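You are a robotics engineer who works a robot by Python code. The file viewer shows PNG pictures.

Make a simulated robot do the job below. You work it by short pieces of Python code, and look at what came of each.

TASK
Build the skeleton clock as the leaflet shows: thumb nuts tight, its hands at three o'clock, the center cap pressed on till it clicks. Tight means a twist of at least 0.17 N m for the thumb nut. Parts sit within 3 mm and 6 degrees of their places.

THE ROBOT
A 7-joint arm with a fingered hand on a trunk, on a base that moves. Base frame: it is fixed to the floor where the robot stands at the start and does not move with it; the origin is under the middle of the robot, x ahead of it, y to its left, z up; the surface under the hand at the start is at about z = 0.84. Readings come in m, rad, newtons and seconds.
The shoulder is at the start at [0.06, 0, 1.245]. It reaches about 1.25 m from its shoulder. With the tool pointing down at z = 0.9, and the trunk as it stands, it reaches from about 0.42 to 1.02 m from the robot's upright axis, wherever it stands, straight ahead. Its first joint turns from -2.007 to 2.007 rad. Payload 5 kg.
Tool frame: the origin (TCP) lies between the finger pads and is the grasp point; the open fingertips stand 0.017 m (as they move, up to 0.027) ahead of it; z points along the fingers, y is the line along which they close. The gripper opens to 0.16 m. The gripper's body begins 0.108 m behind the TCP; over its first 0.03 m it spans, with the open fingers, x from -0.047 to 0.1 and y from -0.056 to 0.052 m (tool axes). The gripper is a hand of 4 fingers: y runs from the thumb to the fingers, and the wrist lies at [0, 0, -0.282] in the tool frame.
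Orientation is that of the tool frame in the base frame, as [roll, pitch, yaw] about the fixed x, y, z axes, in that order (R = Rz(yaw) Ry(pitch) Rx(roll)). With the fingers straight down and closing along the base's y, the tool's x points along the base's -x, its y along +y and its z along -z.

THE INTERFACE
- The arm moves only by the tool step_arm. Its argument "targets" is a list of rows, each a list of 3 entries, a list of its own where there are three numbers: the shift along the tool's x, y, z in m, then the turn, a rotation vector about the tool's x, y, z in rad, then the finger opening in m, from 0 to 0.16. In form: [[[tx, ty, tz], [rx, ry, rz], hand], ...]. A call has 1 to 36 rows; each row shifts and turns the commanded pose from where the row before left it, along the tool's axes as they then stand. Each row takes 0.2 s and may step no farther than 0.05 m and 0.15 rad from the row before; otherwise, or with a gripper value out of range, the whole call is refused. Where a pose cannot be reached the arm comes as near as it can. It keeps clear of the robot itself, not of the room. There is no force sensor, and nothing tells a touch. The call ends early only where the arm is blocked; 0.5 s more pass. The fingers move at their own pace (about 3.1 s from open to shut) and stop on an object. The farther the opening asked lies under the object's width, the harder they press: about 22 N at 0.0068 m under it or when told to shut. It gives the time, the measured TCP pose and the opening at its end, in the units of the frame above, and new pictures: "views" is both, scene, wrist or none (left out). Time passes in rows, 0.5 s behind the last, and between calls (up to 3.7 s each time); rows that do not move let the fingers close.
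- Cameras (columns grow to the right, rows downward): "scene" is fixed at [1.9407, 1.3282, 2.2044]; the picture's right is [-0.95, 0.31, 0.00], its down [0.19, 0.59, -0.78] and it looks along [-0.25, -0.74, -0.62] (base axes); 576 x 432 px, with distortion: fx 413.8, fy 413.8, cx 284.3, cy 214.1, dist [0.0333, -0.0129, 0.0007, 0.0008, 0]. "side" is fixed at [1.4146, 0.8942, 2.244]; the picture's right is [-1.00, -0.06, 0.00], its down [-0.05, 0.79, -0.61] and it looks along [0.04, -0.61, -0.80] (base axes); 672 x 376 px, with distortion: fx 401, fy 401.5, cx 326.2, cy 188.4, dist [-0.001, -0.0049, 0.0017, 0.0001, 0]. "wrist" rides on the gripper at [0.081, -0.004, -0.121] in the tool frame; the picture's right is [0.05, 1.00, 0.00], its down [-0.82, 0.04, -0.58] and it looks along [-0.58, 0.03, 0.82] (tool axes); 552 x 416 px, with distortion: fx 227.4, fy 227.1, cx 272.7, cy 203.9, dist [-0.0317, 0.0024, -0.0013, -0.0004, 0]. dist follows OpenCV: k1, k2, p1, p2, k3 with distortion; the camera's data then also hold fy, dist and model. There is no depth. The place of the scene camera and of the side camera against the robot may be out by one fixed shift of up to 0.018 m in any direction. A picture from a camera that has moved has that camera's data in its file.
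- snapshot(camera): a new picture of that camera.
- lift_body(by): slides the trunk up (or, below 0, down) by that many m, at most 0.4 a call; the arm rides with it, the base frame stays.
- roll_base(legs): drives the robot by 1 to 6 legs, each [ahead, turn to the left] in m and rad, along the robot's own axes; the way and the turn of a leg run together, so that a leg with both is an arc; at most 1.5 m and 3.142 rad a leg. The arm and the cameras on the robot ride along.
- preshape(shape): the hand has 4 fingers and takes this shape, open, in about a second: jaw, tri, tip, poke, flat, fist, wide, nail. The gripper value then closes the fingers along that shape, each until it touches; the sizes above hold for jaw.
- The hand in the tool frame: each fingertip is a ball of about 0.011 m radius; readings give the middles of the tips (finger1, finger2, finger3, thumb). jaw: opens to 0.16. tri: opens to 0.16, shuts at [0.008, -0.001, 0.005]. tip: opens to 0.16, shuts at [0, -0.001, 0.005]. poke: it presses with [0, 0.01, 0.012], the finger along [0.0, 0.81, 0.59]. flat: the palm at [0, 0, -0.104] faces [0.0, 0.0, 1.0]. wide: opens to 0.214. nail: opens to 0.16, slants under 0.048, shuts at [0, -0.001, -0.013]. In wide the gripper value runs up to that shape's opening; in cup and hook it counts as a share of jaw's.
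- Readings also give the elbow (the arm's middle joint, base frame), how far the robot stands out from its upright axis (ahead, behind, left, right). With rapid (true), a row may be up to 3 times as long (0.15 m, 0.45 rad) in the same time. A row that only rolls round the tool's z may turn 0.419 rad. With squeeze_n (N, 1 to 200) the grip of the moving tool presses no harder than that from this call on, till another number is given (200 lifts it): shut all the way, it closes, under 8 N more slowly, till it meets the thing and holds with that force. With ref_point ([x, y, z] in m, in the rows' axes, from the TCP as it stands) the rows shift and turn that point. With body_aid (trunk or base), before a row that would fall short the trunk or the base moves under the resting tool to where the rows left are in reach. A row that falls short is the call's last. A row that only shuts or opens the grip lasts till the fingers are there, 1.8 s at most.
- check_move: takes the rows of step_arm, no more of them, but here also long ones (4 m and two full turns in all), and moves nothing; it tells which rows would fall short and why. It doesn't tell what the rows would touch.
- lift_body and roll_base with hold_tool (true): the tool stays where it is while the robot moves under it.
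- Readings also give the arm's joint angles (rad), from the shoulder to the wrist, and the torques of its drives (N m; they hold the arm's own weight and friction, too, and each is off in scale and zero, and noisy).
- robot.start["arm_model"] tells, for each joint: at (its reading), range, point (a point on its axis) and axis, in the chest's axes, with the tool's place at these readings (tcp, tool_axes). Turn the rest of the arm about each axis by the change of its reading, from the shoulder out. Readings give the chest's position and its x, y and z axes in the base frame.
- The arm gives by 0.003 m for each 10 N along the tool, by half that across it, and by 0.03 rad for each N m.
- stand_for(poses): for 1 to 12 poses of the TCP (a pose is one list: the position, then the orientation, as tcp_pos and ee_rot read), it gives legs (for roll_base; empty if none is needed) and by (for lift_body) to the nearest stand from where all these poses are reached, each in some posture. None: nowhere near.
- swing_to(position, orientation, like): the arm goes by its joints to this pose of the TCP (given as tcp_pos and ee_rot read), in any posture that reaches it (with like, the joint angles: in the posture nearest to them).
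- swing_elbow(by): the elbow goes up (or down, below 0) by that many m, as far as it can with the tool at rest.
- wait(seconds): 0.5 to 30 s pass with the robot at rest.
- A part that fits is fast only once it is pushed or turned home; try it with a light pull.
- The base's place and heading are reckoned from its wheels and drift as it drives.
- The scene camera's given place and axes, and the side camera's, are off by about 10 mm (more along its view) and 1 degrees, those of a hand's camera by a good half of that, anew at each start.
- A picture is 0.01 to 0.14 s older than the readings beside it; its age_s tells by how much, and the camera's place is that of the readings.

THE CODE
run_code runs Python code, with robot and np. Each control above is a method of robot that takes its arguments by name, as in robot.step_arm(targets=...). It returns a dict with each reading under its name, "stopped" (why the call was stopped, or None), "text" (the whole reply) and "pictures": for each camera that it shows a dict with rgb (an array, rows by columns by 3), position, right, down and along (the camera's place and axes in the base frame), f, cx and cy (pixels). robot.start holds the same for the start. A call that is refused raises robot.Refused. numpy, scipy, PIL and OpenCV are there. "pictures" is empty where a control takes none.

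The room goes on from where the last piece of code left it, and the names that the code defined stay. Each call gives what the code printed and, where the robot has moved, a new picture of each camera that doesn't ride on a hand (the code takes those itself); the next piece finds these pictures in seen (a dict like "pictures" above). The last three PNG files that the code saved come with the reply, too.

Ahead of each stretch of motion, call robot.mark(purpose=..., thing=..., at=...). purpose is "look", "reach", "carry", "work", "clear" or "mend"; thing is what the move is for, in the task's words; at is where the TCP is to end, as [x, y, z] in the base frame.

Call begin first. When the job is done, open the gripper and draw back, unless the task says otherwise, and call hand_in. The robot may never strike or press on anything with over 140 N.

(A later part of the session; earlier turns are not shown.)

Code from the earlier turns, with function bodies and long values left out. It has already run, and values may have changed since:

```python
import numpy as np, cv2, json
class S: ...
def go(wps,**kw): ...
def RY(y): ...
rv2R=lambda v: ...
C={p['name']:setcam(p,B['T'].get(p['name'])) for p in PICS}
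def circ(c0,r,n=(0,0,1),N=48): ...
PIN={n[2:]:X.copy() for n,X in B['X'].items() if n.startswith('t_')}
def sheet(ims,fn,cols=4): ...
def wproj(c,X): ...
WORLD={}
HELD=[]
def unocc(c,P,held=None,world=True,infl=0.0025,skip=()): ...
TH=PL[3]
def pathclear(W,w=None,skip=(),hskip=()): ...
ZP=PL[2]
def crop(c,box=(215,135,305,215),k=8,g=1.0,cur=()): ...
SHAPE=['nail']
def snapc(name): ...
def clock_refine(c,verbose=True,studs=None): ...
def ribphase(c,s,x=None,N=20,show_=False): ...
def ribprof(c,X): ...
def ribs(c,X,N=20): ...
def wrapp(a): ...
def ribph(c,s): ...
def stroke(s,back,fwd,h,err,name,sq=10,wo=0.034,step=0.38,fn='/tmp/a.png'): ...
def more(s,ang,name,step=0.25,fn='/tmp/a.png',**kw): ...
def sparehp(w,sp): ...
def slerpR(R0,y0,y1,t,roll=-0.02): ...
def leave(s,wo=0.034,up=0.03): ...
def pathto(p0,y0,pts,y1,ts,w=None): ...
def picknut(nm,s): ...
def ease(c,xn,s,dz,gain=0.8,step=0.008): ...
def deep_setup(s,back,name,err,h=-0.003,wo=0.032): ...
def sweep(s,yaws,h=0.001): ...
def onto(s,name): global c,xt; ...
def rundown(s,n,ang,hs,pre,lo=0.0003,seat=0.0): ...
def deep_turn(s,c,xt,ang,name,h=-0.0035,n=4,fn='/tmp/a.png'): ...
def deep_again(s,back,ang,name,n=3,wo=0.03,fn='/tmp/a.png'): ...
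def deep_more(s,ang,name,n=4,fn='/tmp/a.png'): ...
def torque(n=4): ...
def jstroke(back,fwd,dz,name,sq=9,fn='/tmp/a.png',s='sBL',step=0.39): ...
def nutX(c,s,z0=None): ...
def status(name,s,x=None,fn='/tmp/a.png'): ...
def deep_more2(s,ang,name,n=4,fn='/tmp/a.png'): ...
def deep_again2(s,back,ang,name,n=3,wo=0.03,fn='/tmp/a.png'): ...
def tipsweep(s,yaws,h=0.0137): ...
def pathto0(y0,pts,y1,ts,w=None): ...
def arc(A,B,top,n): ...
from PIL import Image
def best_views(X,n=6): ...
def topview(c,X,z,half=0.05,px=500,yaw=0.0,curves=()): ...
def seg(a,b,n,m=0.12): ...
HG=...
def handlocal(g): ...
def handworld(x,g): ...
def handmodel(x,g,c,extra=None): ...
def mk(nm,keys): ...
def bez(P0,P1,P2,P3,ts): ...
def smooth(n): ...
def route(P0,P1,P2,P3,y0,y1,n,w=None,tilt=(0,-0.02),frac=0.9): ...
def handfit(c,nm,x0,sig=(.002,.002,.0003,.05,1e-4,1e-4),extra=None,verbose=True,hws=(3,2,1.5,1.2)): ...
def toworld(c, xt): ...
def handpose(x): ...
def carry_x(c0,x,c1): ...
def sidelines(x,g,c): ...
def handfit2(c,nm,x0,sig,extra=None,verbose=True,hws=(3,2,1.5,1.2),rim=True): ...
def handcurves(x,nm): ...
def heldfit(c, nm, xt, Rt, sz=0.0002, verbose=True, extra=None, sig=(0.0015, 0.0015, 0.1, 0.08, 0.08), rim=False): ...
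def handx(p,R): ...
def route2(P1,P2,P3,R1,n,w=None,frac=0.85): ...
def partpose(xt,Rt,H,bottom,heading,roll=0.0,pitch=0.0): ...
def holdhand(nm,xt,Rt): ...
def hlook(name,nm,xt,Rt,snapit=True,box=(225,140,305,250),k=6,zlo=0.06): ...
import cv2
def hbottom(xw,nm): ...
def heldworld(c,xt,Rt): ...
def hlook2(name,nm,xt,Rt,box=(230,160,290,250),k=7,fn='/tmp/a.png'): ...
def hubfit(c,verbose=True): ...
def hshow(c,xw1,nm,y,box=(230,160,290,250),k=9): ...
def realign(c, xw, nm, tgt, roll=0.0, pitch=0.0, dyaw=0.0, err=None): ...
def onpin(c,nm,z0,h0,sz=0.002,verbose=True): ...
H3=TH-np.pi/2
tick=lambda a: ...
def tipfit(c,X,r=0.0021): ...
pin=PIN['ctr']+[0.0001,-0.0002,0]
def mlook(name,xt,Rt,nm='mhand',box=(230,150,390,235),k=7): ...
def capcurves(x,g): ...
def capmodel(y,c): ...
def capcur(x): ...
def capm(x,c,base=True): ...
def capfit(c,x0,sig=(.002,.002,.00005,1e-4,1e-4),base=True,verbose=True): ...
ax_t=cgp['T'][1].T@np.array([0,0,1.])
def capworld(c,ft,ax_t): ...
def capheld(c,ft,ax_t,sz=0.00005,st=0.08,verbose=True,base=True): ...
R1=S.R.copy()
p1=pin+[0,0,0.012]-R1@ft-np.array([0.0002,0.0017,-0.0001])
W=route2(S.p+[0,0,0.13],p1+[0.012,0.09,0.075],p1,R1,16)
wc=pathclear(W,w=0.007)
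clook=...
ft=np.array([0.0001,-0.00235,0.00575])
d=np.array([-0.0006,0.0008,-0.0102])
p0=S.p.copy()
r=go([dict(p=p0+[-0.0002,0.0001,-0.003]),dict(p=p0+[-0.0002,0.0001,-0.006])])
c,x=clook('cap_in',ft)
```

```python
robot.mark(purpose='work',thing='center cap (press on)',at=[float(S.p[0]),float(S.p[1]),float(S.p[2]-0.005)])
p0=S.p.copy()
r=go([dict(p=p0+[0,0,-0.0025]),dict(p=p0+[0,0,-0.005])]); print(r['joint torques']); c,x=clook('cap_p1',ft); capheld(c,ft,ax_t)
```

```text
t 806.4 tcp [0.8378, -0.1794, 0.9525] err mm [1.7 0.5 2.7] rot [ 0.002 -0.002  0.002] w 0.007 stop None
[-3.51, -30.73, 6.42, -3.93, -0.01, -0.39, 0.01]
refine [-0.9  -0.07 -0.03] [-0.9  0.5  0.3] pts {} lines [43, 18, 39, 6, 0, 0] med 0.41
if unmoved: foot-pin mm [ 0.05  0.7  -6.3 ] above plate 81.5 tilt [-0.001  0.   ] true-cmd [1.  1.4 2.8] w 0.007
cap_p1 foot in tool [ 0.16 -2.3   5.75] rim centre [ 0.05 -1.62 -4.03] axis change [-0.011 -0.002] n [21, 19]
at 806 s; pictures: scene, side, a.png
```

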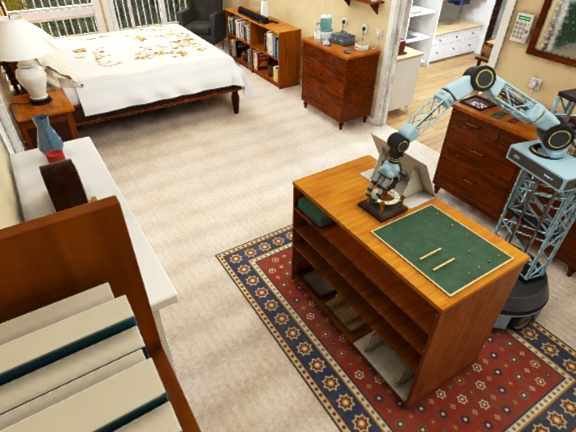

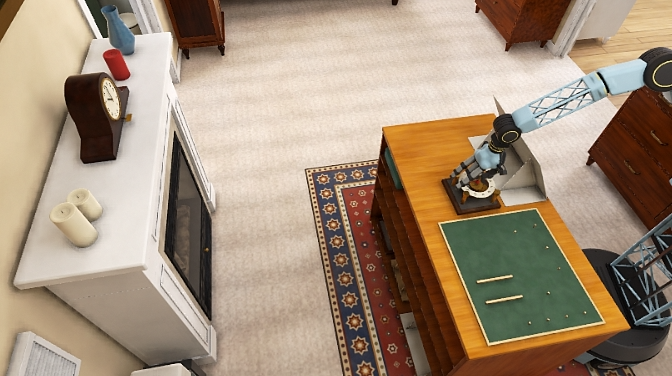

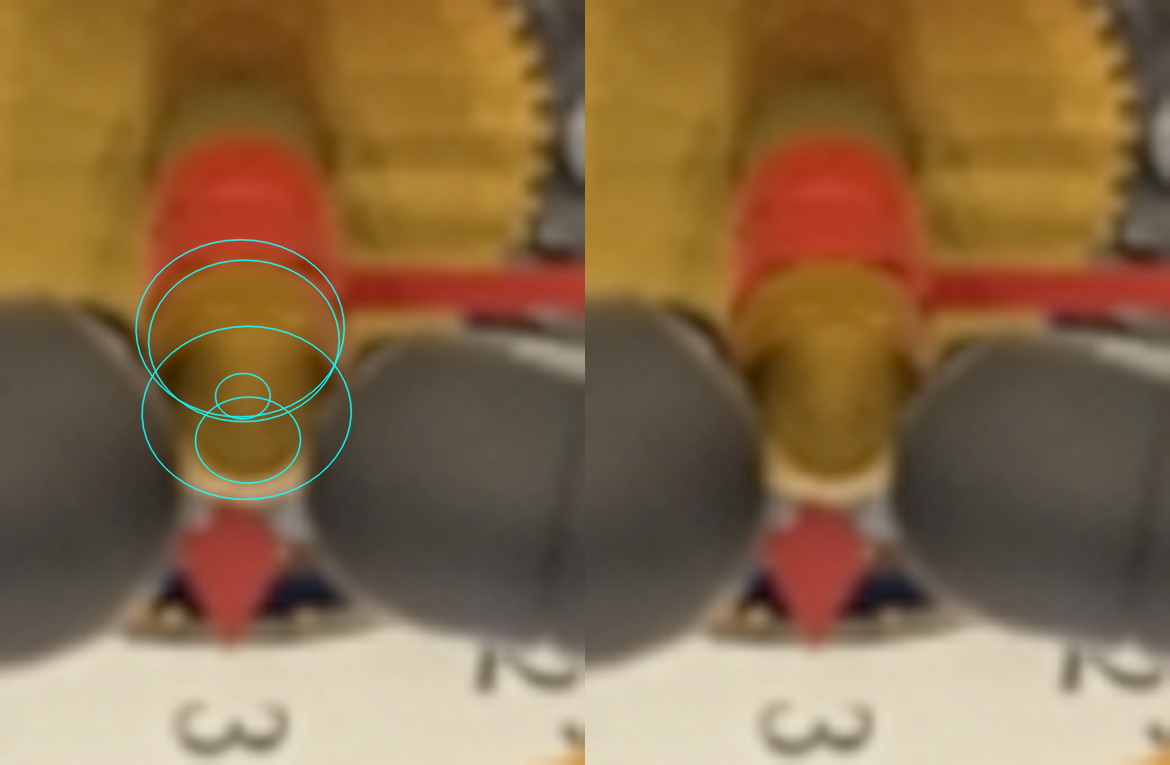

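```python
p1=S.p.copy()
r=go([dict(p=p1+[0,0,-0.002]),dict(p=p1+[0,0,-0.004])],squeeze_n=15); print(r['joint torques'],r['fingertips']); c,x=clook('cap_p2',ft); capheld(c,ft,ax_t)
```

```text
t 807.3 tcp [0.8369, -0.1792, 0.9505] err mm [0.8 0.7 4.7] rot [ 0.002 -0.002  0.002] w 0.0069 stop None
[-3.0, -28.1, 5.03, -2.34, -0.08, -0.31, 0.15] [[0.03, 0.1068, -0.0016], [-0.0004, 0.0134, -0.0123], [-0.0307, 0.0959, 0.0035], [0.0004, -0.0179, -0.0142]]
refine [ 0.14 -0.35  0.31] [-1.2  0.1  0.8] pts {} lines [44, 18, 39, 6, 0, 0] med 0.34
if unmoved: foot-pin mm [-0.06  0.11 -7.62] above plate 80.2 tilt [-0.001  0.   ] true-cmd [0.8 0.8 5.5] w 0.0069
cap_p2 foot in tool [-0.02 -2.33  5.74] rim centre [-0.15 -1.62 -4.03] axis change [-0.013  0.001] n [21, 19]
at 807 s; pictures: scene, side, a.png
```

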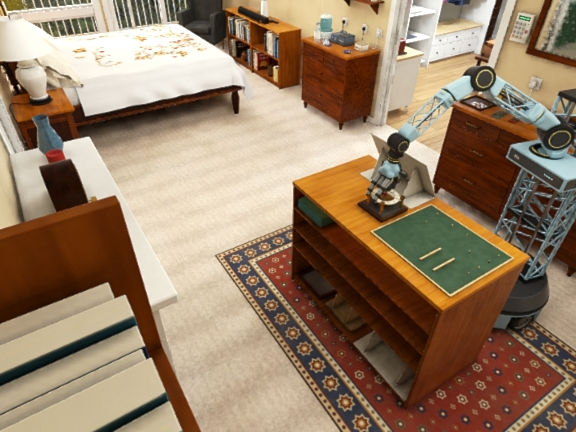

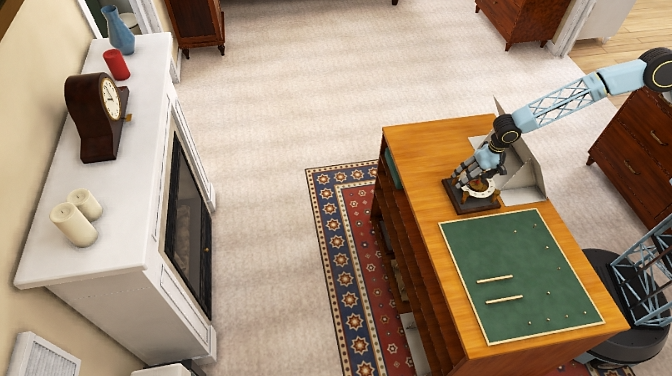

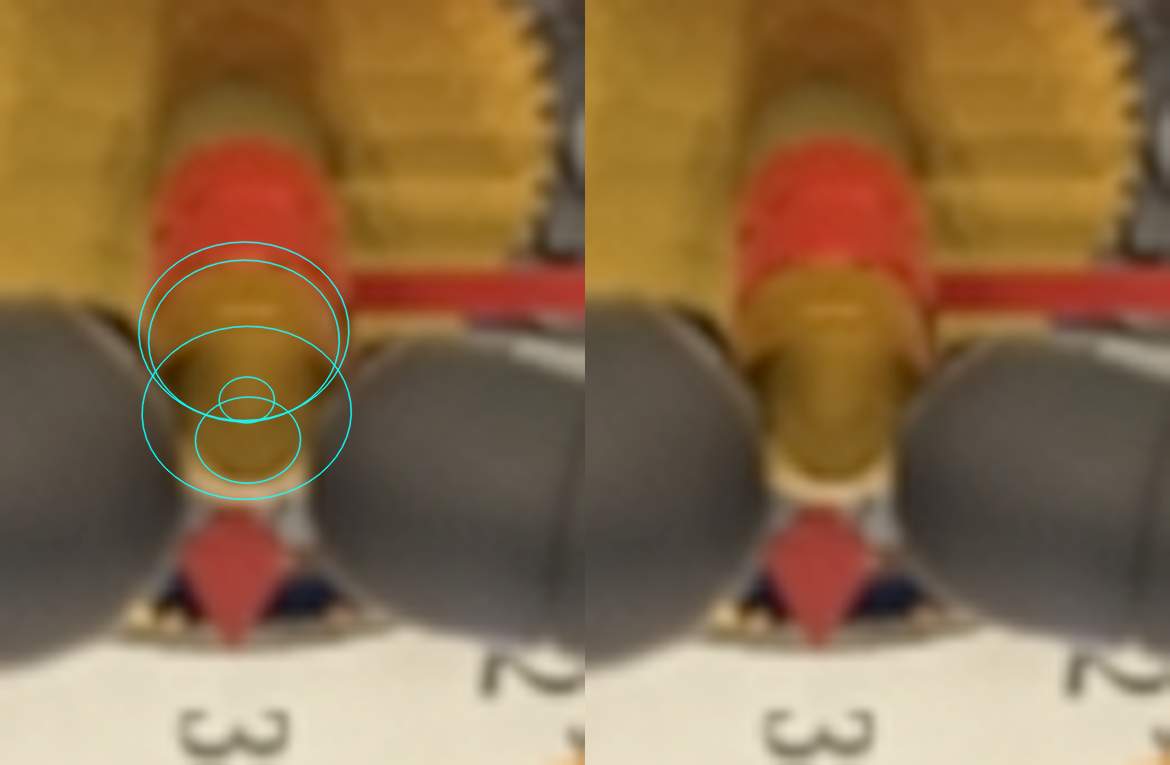

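```python
AM=robot.start['arm_model']; print({k:(v if k!='joints' else '...') for k,v in AM.items()} if isinstance(AM,dict) else AM); print([k for k in S.last.keys()])
```

```text
{'at': [-0.10786, 0.45518, 0.43232, 1.83609, -0.23213, 0.90583, -0.9245], 'range': [[-1.95477, 1.95477], [-0.31416, 2.70526], [-2.56563, 2.56563], [0.03491, 2.56563], [-2.86234, 2.86234], [-2.00713, 2.00713], [-3.00197, 3.00197]], 'point': [[0.068, -0.0002, -0.1019], [0.0687, -0.0002, -0.0019], [0.1351, 0.0069, 0.1322], [0.323, 0.0452, 0.4275], [0.4415, 0.1228, 0.3681], [0.6358, 0.2714, 0.1722], [0.6349, 0.2715, 0.1022]], 'axis': [[-0.007, 0.0002, -1.0], [-0.1077, 0.9942, 0.0009], [0.4433, 0.0472, 0.8951], [-0.4706, 0.8622, 0.1876], [0.62, 0.4744, -0.625], [-0.6024, 0.7982, 0.0083], [-0.0131, 0.0005, -0.9999]], 'slides': [False, False, False, False, False, False, False], 'tcp': [0.6321, 0.2716, -0.1095], 'tool_axes': [[-0.9999, -0.0002, 0.0131], [-0.0002, 1.0, 0.0005], [-0.0131, 0.0005, -0.9999]]}
['stopped', 'text', 'time_s', 'tcp_pos', 'ee_rot', 'width', 'shape', 'fingertips', 'joint angles', 'joint torques', 'elbow', "joints allow a turn about the tool's z of", 'trunk travel left (down, up)', 'robot x, y, heading', 'stands out', 'chest position', 'chest axes', 'pictures']
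at 807 s; pictures: none, as the robot has not moved
```

```python
def jac(r):
    q=np.array(r['joint angles'])-np.array(AM['at']); Pp=np.array(AM['point'],float); Ax=np.array(AM['axis'],float); t=np.array(AM['tcp'],float)
    for i in range(7):
        Q=rv2R(Ax[i]/np.linalg.norm(Ax[i])*q[i]); o=Pp[i].copy()
        Pp[i+1:]=o+(Pp[i+1:]-o)@Q.T; Ax[i+1:]=Ax[i+1:]@Q.T; t=o+Q@(t-o)
    Rc=np.array(r['chest axes']).T
    return (np.cross(Ax,t-Pp))@Rc.T, np.array(r['chest position'])+Rc@t
J,tc=jac(S.last); print(np.round(J,3),tc,S.last['tcp_pos'])
T0=np.mean([[-1.69,-32.75,7.12,-4.98,-0.14,-0.32,0.0],[-1.27,-33.91,7.18,-5.19,-0.22,-0.34,0.03]],0)
def force(r,T0=T0):
    J,_=jac(r); wts=1/np.array([0.8,0.6,0.7,0.4,0.15,0.15,0.05]); F=np.linalg.lstsq(J*wts[:,None],-(np.array(r['joint torques'])-T0)*wts,rcond=None)[0]; return np.round(F,1)
print('force on the hand',force(S.last))
```

```text
[[-0.18  -0.784 -0.   ]
 [-0.265  0.145 -0.775]
 [ 0.221  0.66   0.18 ]
 [-0.505  0.262 -0.355]
 [-0.013  0.202  0.003]
 [-0.281 -0.017 -0.018]
 [ 0.     0.     0.   ]] [ 0.8433 -0.1804  0.9417] [0.8369, -0.1792, 0.9505]
force on the hand [-0.2 -0.5  7.2]
at 807 s; pictures: none, as the robot has not moved
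```

```python
p2=S.p.copy()
r=go([dict(p=p2+[0,0,-0.003]),dict(p=p2+[0,0,-0.006])]); print(force(r),r['joint torques'],r['fingertips']); c,x=clook('cap_p3',ft); capheld(c,ft,ax_t)
```

```text
t 808.1 tcp [0.8387, -0.181, 0.9501] err mm [ 2.6 -1.1 10.3] rot [-0.    -0.003  0.002] w 0.0085 stop None
[-2.6 -0.5 15.1] [-3.41, -23.02, 3.81, -0.35, -0.16, -0.92, -0.08] [[0.0297, 0.0983, 0.0023], [-0.0004, 0.0121, -0.0119], [-0.0297, 0.0947, 0.0046], [0.0001, -0.019, -0.0146]]
refine [-0.9   0.53  0.37] [-1.4  0.3  0.5] pts {} lines [45, 18, 39, 6, 0, 0] med 0.39
if unmoved: foot-pin mm [ 0.24  0.15 -8.4 ] above plate 79.4 tilt [-0.002 -0.001] true-cmd [ 1.1  0.9 10.7] w 0.0085
cap_p3 foot in tool [-0.53 -2.64  5.74] rim centre [-0.49 -1.89 -4.03] axis change [0.005 0.004] n [24, 19]
at 808 s; pictures: scene, side, a.png
```

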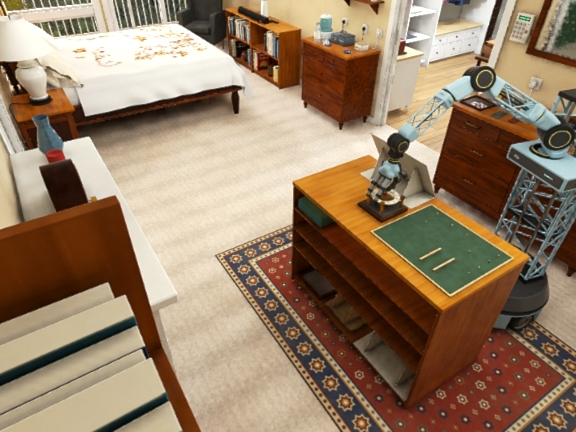

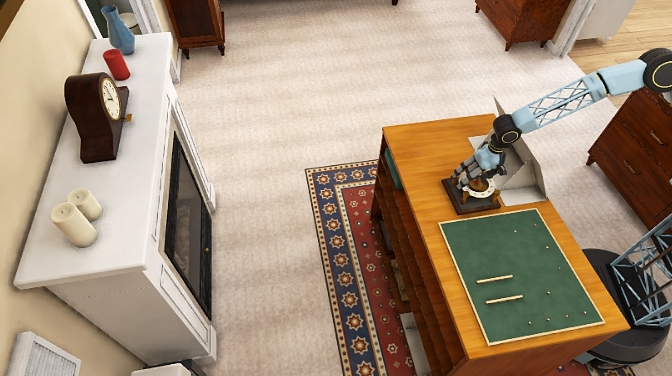

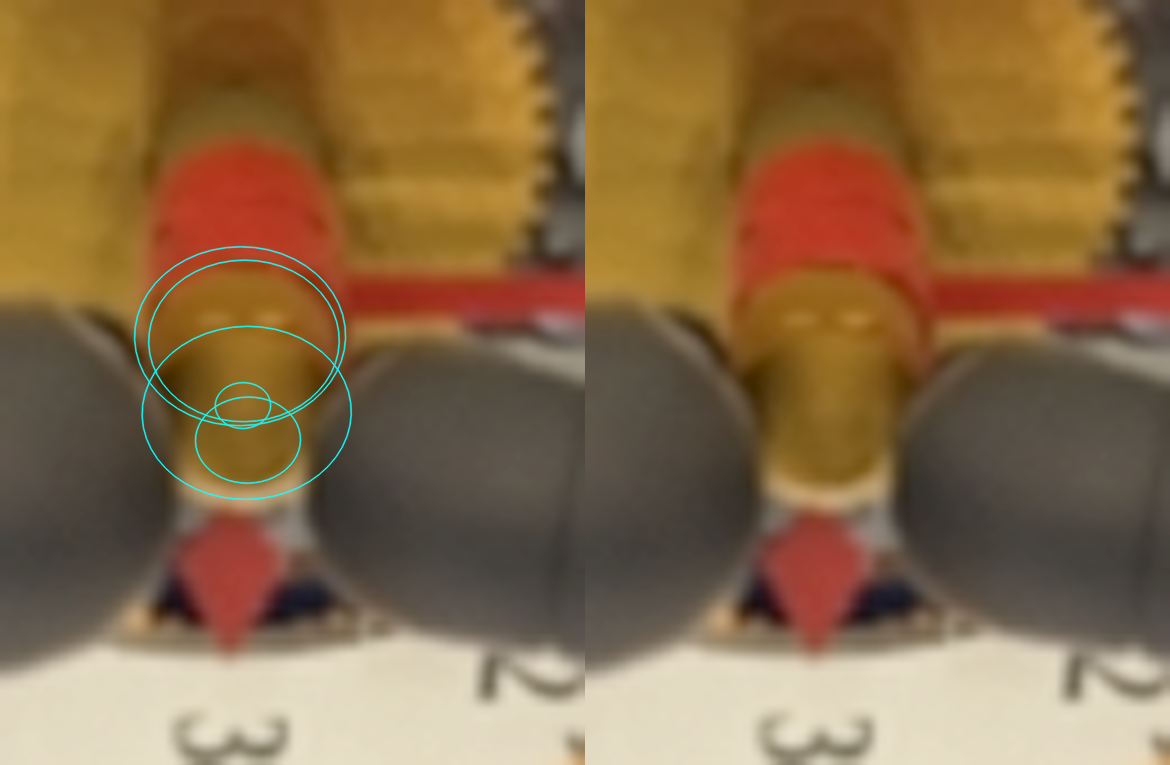

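```python
robot.mark(purpose='work',thing='center cap (light pull to check)',at=[float(S.p[0]),float(S.p[1]),0.9555])
p3=S.p.copy()
r=go([dict(p=np.r_[p3[:2],0.946]),dict(p=np.r_[p3[:2],0.9515]),dict(p=np.r_[p3[:2],0.9555])],squeeze_n=5); print(force(r),r['joint torques'],r['fingertips']); c,x=clook('cap_pull',ft); capheld(c,ft,ax_t)
```

```text
t 809.2 tcp [0.8383, -0.1789, 0.9535] err mm [ 2.2  1.  -2. ] rot [ 0.002 -0.002  0.002] w 0.0048 stop None
[ 1.  -2.  -4.2] [-2.95, -36.09, 9.45, -5.42, 0.17, -0.18, -0.03] [[0.0299, 0.0955, 0.0049], [0.0001, 0.0121, -0.0107], [-0.0306, 0.0931, 0.0054], [-0.0003, -0.0191, -0.0129]]
refine [-0.6  -0.19 -0.41] [-0.7  0.5  0.4] pts {} lines [42, 18, 39, 6, 0, 0] med 0.36
if unmoved: foot-pin mm [ 0.32  0.55 -4.85] above plate 83.0 tilt [-0.  0.] true-cmd [ 1.2  1.3 -1.4] w 0.0048
cap_pull foot in tool [ 1.41 -2.93  5.75] rim centre [ 1.26 -2.23 -4.02] axis change [-0.014 -0.   ] n [19, 19]
at 809 s; pictures: scene, side, a.png
```

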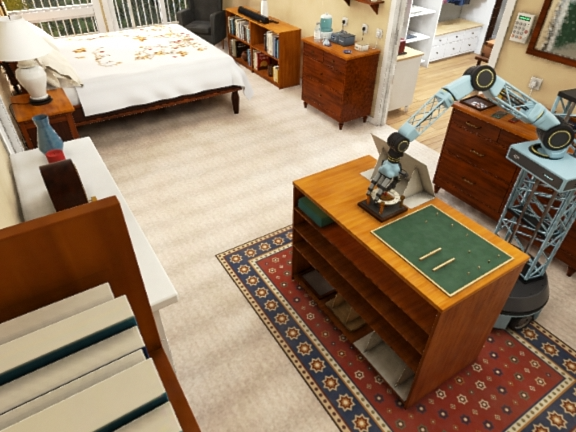

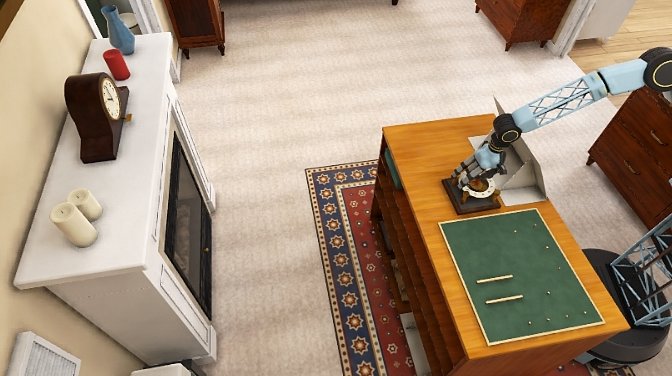

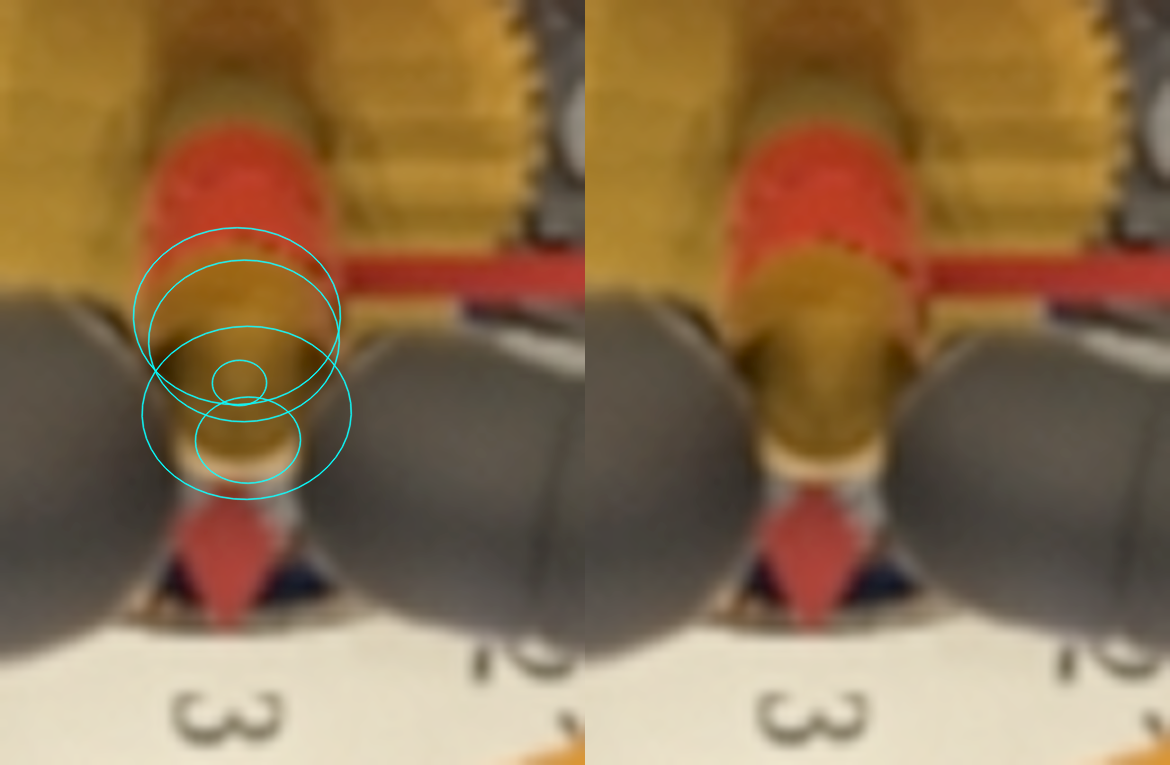

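```python
robot.mark(purpose='clear',thing='center cap',at=[float(S.p[0]),float(S.p[1]),1.0])
p4=S.p.copy(); HELD[:]=[]
r=go([dict(p=p4+[0,0,-0.002]),dict(w=0.034),dict(p=p4+[0,0,0.01]),dict(p=p4+[0,0,0.028]),dict(p=p4+[0,0.002,0.045])]); print(r['fingertips'])
c=clock_refine(snapc('cap_up'))
xcap=capfit(c,np.r_[pin[:2],ZP+0.081,0,0],sig=(.00005,.00005,.002,1e-4,1e-4),base=False); print('cap foot above plate',(xcap[2]-ZP)*1e3)
xs2=onpin(c,'mhand',0.9455,0.25); xs=onpin(c,'hhand',0.9345,-1.32)
bb=(215,105,375,225); sheet([crop(c,bb,7,1.2,capcur(xcap)+[tick(H3),tick(TH)]+handworld(np.r_[pin[:2],0.9345,H3,0,0],HG['hhand'])[2:]+handworld(np.r_[pin[:2],0.9447,TH,0,0],HG['mhand'])[2:]),crop(c,bb,7,1.2)],'/tmp/a.png',1)
Image.fromarray(cv2.resize(c['rgb'],None,fx=2.5,fy=2.5,interpolation=cv2.INTER_CUBIC)).save('/tmp/b.png')
```

```text
t 812.0 tcp [0.8362, -0.178, 1.0012] err mm [ 0.1 -0.1  0.7] rot [ 0.002 -0.002  0.002] w 0.0337 stop None
[[0.0308, 0.1252, -0.0149], [0.0004, 0.0281, -0.0104], [-0.0302, 0.1242, -0.0155], [0.0003, -0.0295, -0.0129]]
refine [-0.43 -0.5  -0.39] [-0.7  0.2  0.7] pts {} lines [46, 18, 38, 5, 0, 0] med 0.3
fit [ 0.8352 -0.1795  0.945  -0.      0.    ] sd [0.     0.0001 0.0002 0.0001 0.0001] n [49, 0] med px 0.14
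cap foot above plate 79.80316001510124
hub bottom above plate 70.17 off pin [0.   0.01] heading,roll,pitch [ 0.262  0.006 -0.007] top in tool [-2.1 -5.1 55.9] n [0, 0, 10, 4, 10, 10, 4, 9, 17]
hub bottom above plate 61.21 off pin [-0.   -0.01] heading,roll,pitch [-1.339  0.055  0.001] top in tool [-2.1 -5.8 64.9] n [20, 0, 7, 4, 10, 7, 4, 10, 19]
at 812 s; pictures: scene, side, a.png, b.png
```

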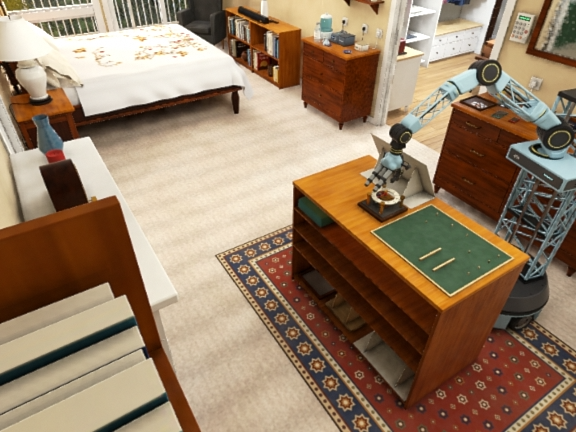

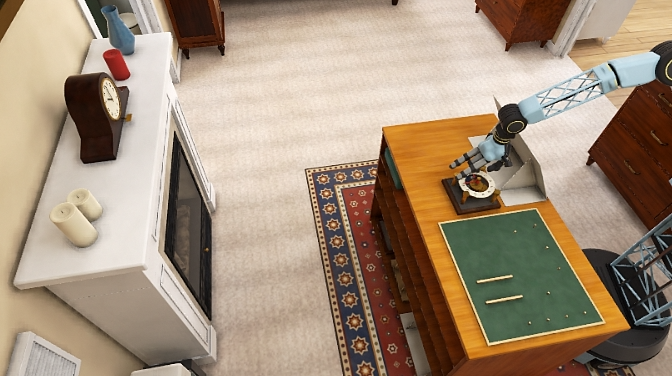

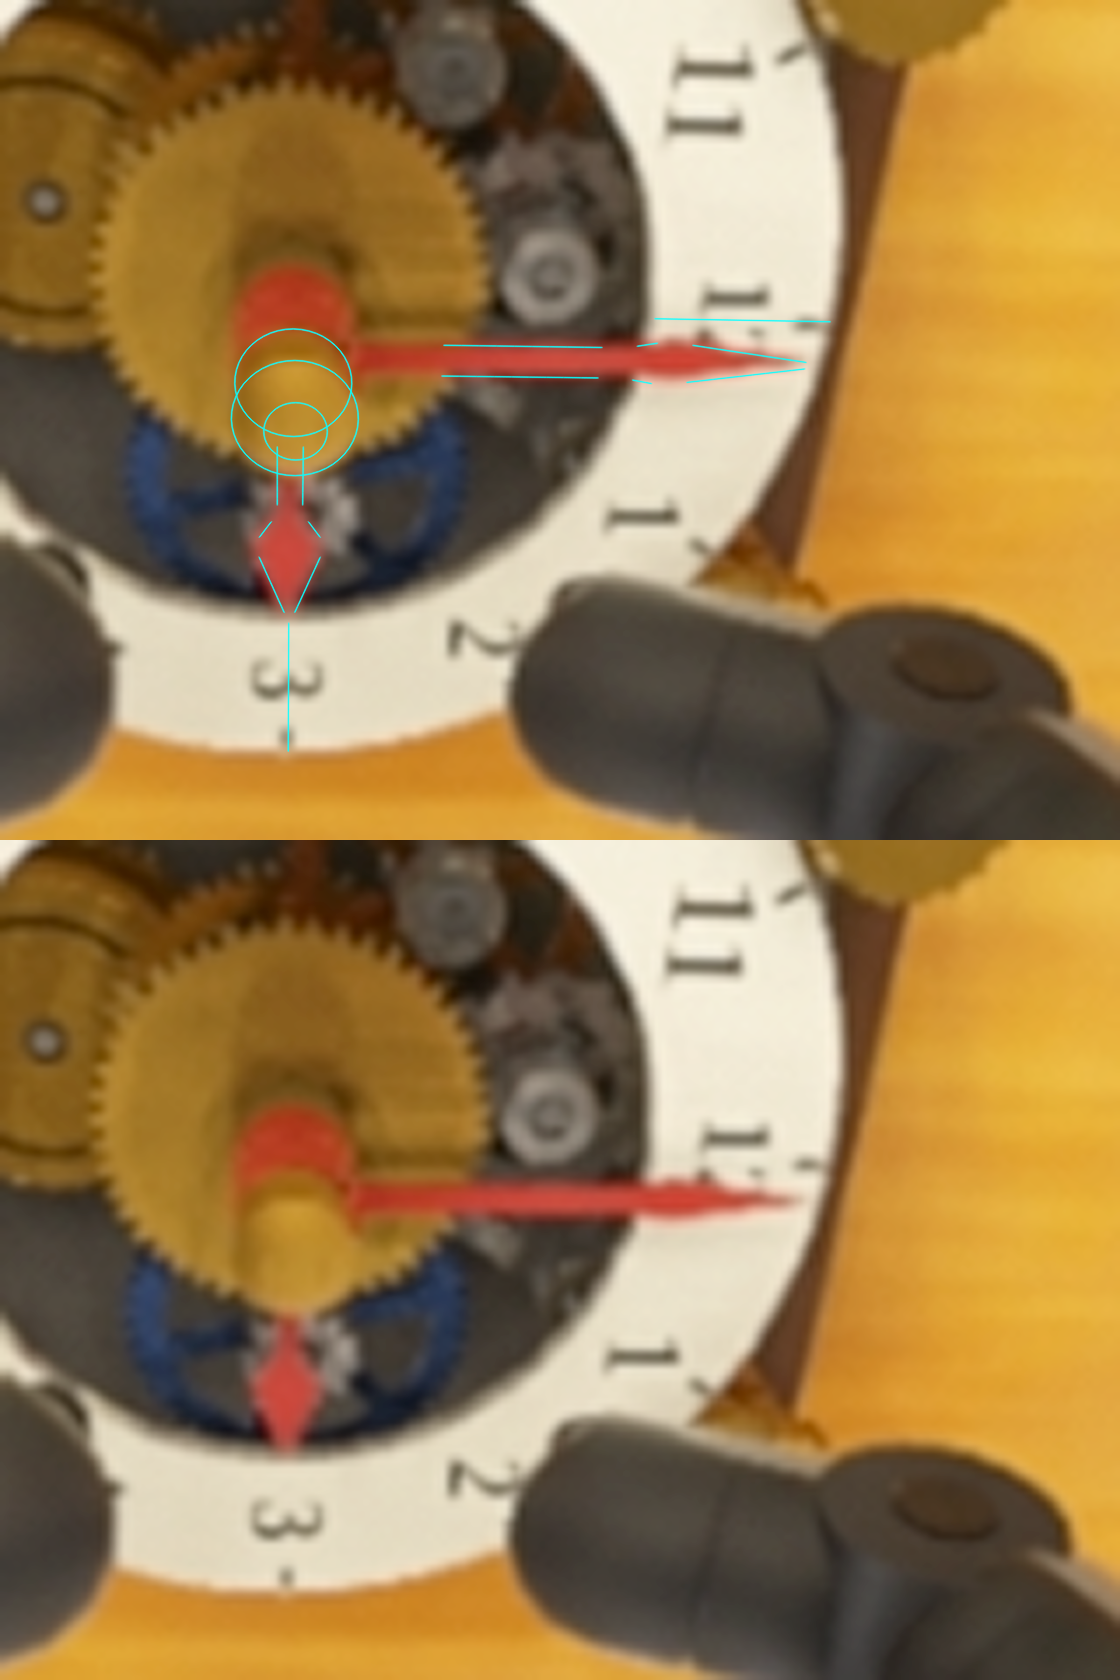

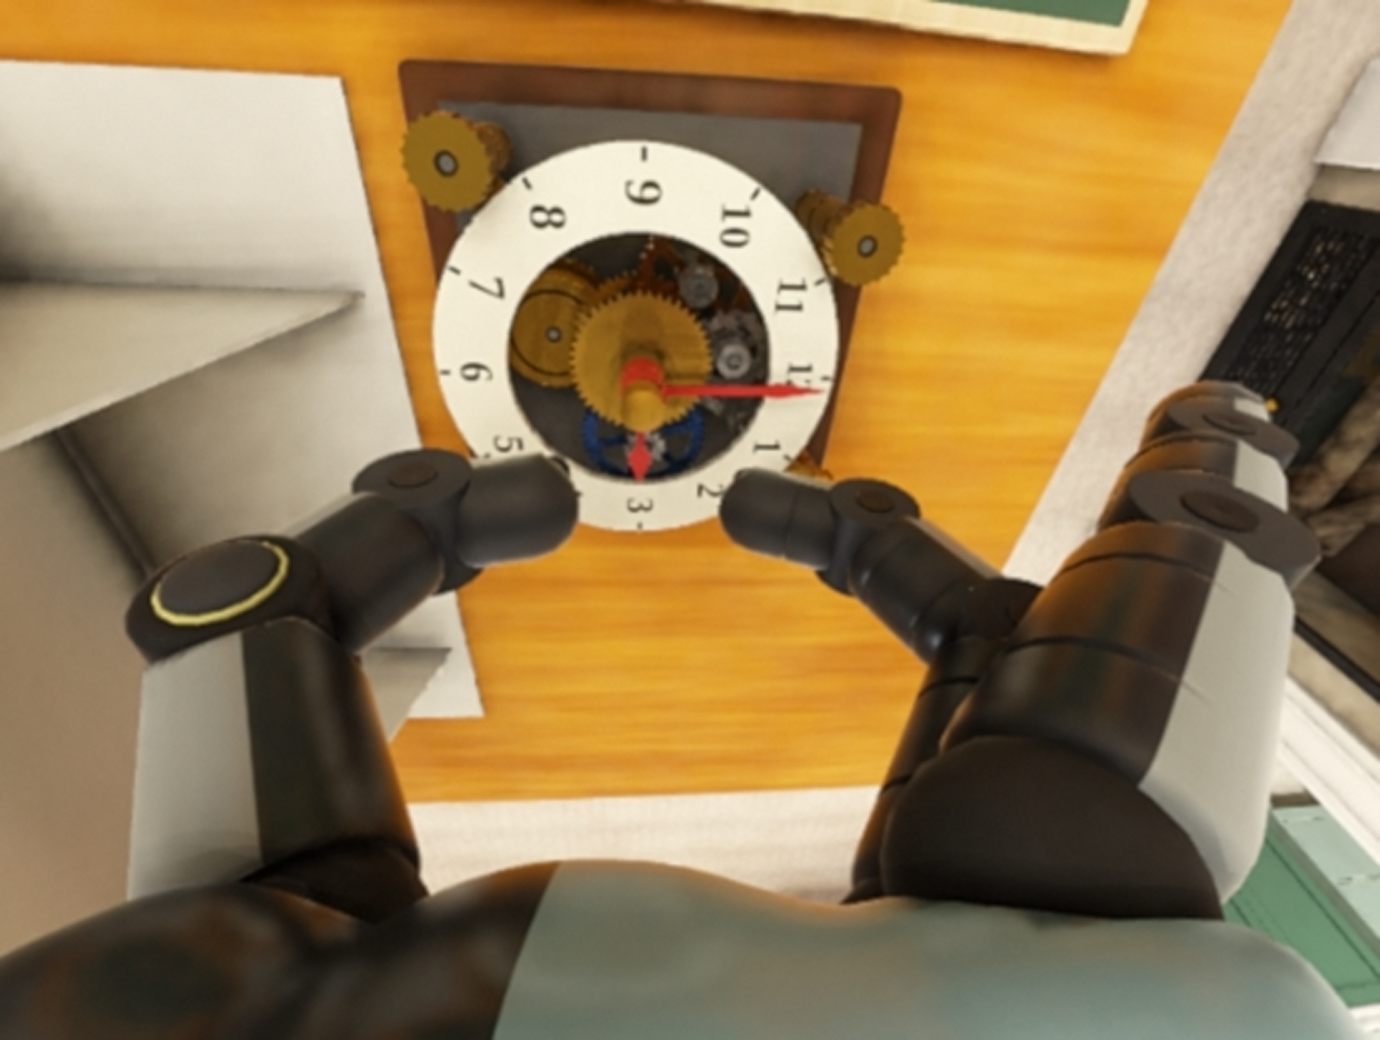

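```python
print(WORLD['anchor'][:4]); Xa=np.r_[PIN['anchor'][:2],0]
za=max(cy[4] for cy in WORLD['anchor'][1:]) if len(WORLD['anchor'])>1 else WORLD['anchor'][0][4]; print(za-ZP)
v=[]
for k,cc in C.items():
    if 'T' not in cc or k.startswith('leaf'): continue
    X=np.r_[Xa[:2],za]; d=X-cc['position']
    if d@np.array(cc['along'])<0.04 or np.linalg.norm(d)>0.3: continue
    uv=wproj(cc,X)[0]
    if not(20<uv[0]<530 and 20<uv[1]<325): continue
    sh=SHAPE[0]; SHAPE[0]=cc.get('shp','tip'); ok=unocc(cc,X,held=[],world=False)[0]; SHAPE[0]=sh
    if ok: v.append(k)
print(v)
```

```text
[(np.float64(0.8865139452077393), np.float64(-0.1958427571157147), 0.007, np.float64(0.8651718110704145), np.float64(0.9091718110704146)), (np.float64(0.8788623481512292), np.float64(-0.19350757778966593), 0.0028, np.float64(0.8971718110704145), np.float64(0.9008718110704145)), (np.float64(0.8769494488871017), np.float64(-0.19292378295815374), 0.0028, np.float64(0.8971718110704145), np.float64(0.9008718110704145)), (np.float64(0.8750365496229741), np.float64(-0.19233998812664155), 0.0028, np.float64(0.8971718110704145), np.float64(0.9008718110704145))]
0.035699999999999954
['base2', 'base3', 'bar_hover', 'bar_low', 'bar_low2', 'bar_in', 'bar_seat', 'bar_rel', 'bar_up', 'cen_hover', 'cen_low', 'cen_in', 'cen_up', 'cop_seat', 'cop_rel', 'esc_rel', 'esc_up', 'anc_hover', 'anc_low', 'anc_in', 'anc_mid', 'anc_up', 'now0', 'can_in', 'can_in2', 'can_mid', 'can_seat', 'hw_seat', 'p4_hover', 'p4_low', 'p4_in', 'p4_seat', 'p4_up', 'p3_low', 'p3_in', 'p3_seat', 'p3_seat2', 'p3_up', 'p2_low', 'p2_in', 'p2_seat', 'p2_up', 'p1_hover', 'p1_low', 'p1_in', 'p1_seat', 'p1_up', 'dial_hover', 'dial_low', 'dial_in', 'dial_seat', 'dial_rel0', 'dial_rel1', 'dial_up', 'n3_h1', 'n3_h2', 'n3_low', 'n3_on', 'n3_on2',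 'n3_on2b', 'n3_t2', 'n3_b1', 'n3_t4', 'n3_pull', 'n3_t5', 'n3_t6', 'n3_t7', 'n3_t8', 'n3_t9', 'n3_t11', 'n3_t12', 'n3_t141', 'n3_t142', 'n3_wait', 'n3_t15', 'n3_t16', 'n3_b2', 'n3_t17', 'n3_up', 'n4_h', 'n4_low', 'n4_on', 'n4_b', 'n1_h', 'n1_low', 'n1_on', 'n1_t1', 'n1_s0', 'n1_s1', 'n1_u0', 'n1_u1', 'n1_u2', 'n1_u3', 'n1_u4', 'n1_v0', 'n1_b', 'n1_d1', 'n1_d2', 'n1_d3', 'n1_free', 'n1_b2', 'n1_g2', 'n1_e0', 'n1_e1', 'n1_e2', 'n2_h', 'n2_low', 'n2_on', 'n2_t1', 'n2_j0', 'n2_j1', 'n2_k0', 'n2_k1', 'n2_l0', 'n2_l1', 'n2_m30', 'n2_p0', 'bl_t0', 'bl_t1', 'bl_t2', 'bl_t3', 'bl_t4', 'tr_t0', 'tr_t1', 'tr_t2', 'tr_t3', 'tr_t4', 'hh_hover', 'hh_low', 'hh_in2', 'hh_in3', 'hh_in4', 'hh_in5', 'hh_in6', 'hh_in7', 'hh_in8', 'hh_turn', 'hh_up', 'mh_hover', 'mh_low', 'mh_up', 'cap_hover', 'cap_low', 'cap_up']
at 812 s; pictures: none, as the robot has not moved
```

```python
WORLD['cap_on']=[(pin[0],pin[1],0.0075,ZP+0.08,ZP+0.093)]
pe=np.array([0.85,-0.07,1.10]); W=route2(S.p+[0,0,0.05],pe+[0,-0.05,-0.01],pe,RY(-1.32),7,w=0.16)
wc=pathclear(W); print(wc)
if wc>20:
    robot.mark(purpose='clear',thing='skeleton clock',at=[float(v) for v in pe])
    r=go(W+[dict(n=1)]); print(r['width'])
    c=clock_refine(snapc('final'))
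    Image.fromarray(cv2.resize(c['rgb'],None,fx=2.5,fy=2.5,interpolation=cv2.INTER_CUBIC)).save('/tmp/b.png')
    an=[circ([cy[0],cy[1],za],0.001,N=8) for cy in WORLD['anchor'][1:]]
    ks=['anc_up','p4_up','dial_up','n3_b2','tr_t0','bl_t0','hh_up','cap_up']
    sheet([topview(C[k],(PIN['anchor']+PIN['esc'])/2,za,0.035,330,TH,an) for k in ks],'/tmp/a.png',4)
```

```text
[ 0.837 -0.176  1.015] (50.1, 'cap_on', 'tnail') 
[ 0.838 -0.169  1.035] (50.2, 'leaflet', 'th0') 
[ 0.841 -0.153  1.056] (45.0, 'leaflet', 'th0') 
[ 0.845 -0.131  1.074] (45.1, 'leaflet', 'th0') 
[ 0.848 -0.107  1.088] (51.0, 'leaflet', 'th0') 
[ 0.85  -0.085  1.096] (59.6, 'leaflet', 'th0') 
[ 0.85 -0.07  1.1 ] (66.4, 'leaflet', 'th0') 
45.0
t 814.2 tcp [0.8505, -0.069, 1.0984] err mm [ 0.5  1.  -1.6] rot [ 0.001 -0.003  0.002] w 0.1594 stop None
0.1594
refine [-0.35 -0.63  0.32] [-1.3  0.8  0.3] pts {} lines [50, 25, 40, 30, 0, 4] med 0.4
at 814 s; pictures: scene, side, b.png, a.png
```

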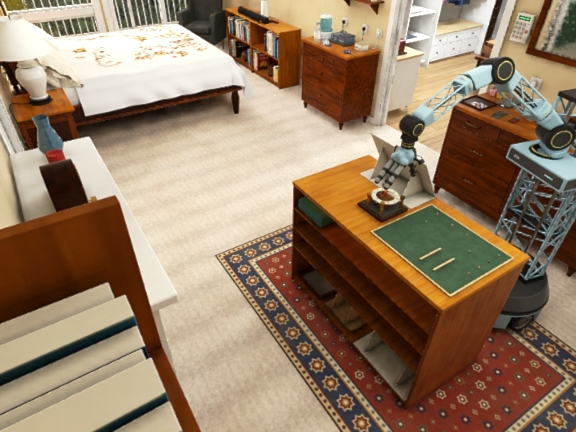

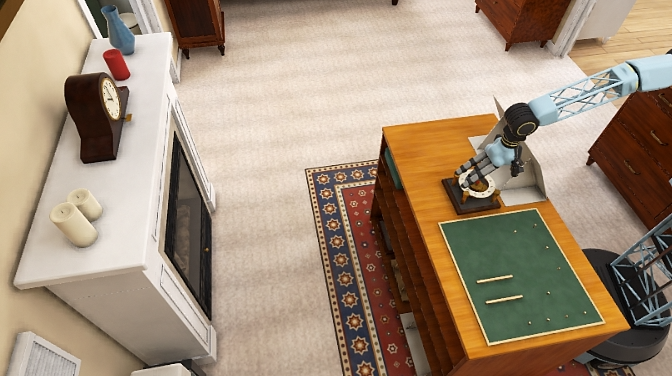

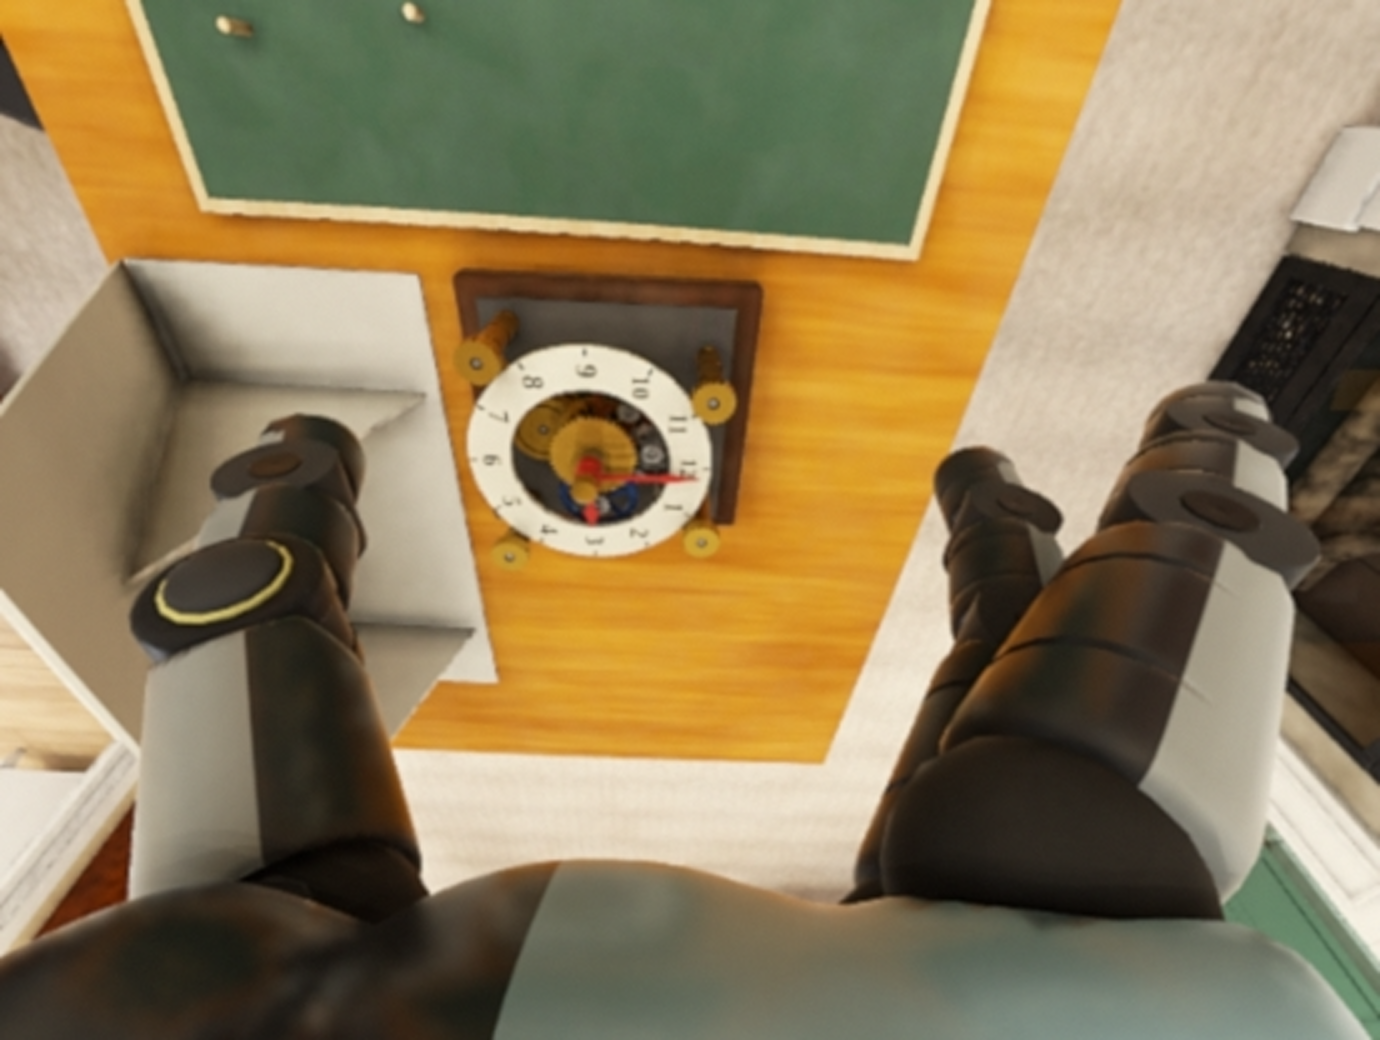

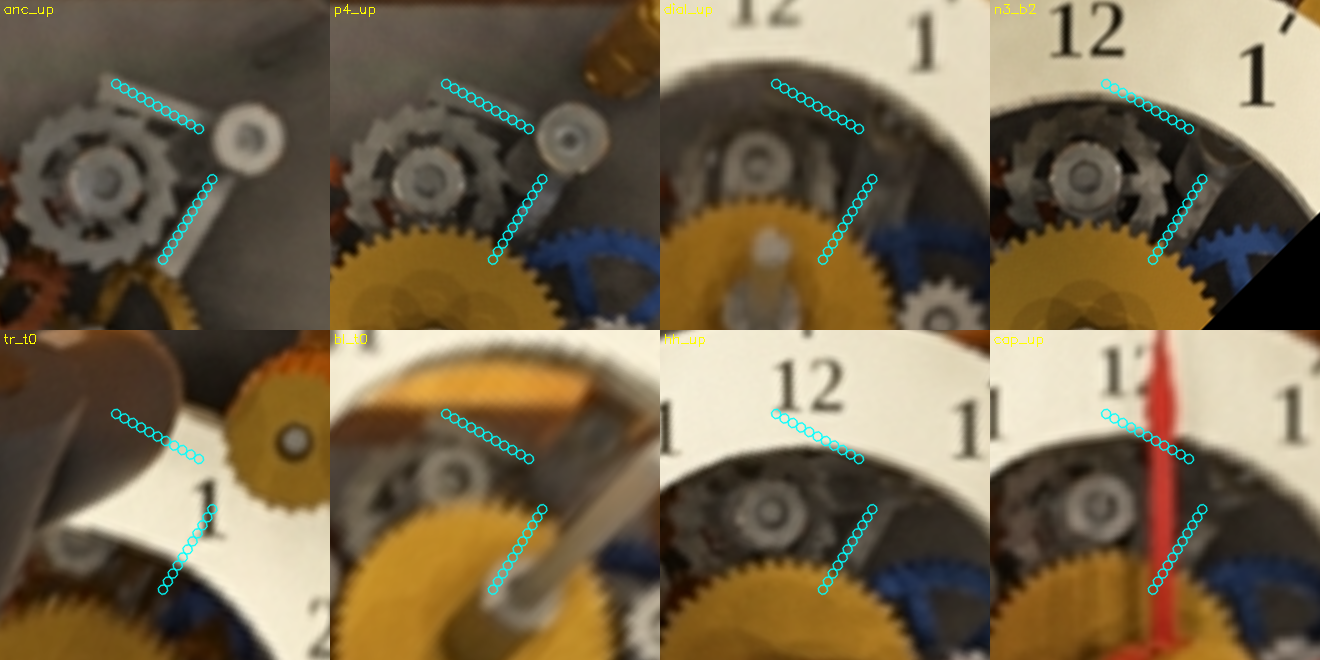

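Request:
hand_in()

```text
Handed in.
```

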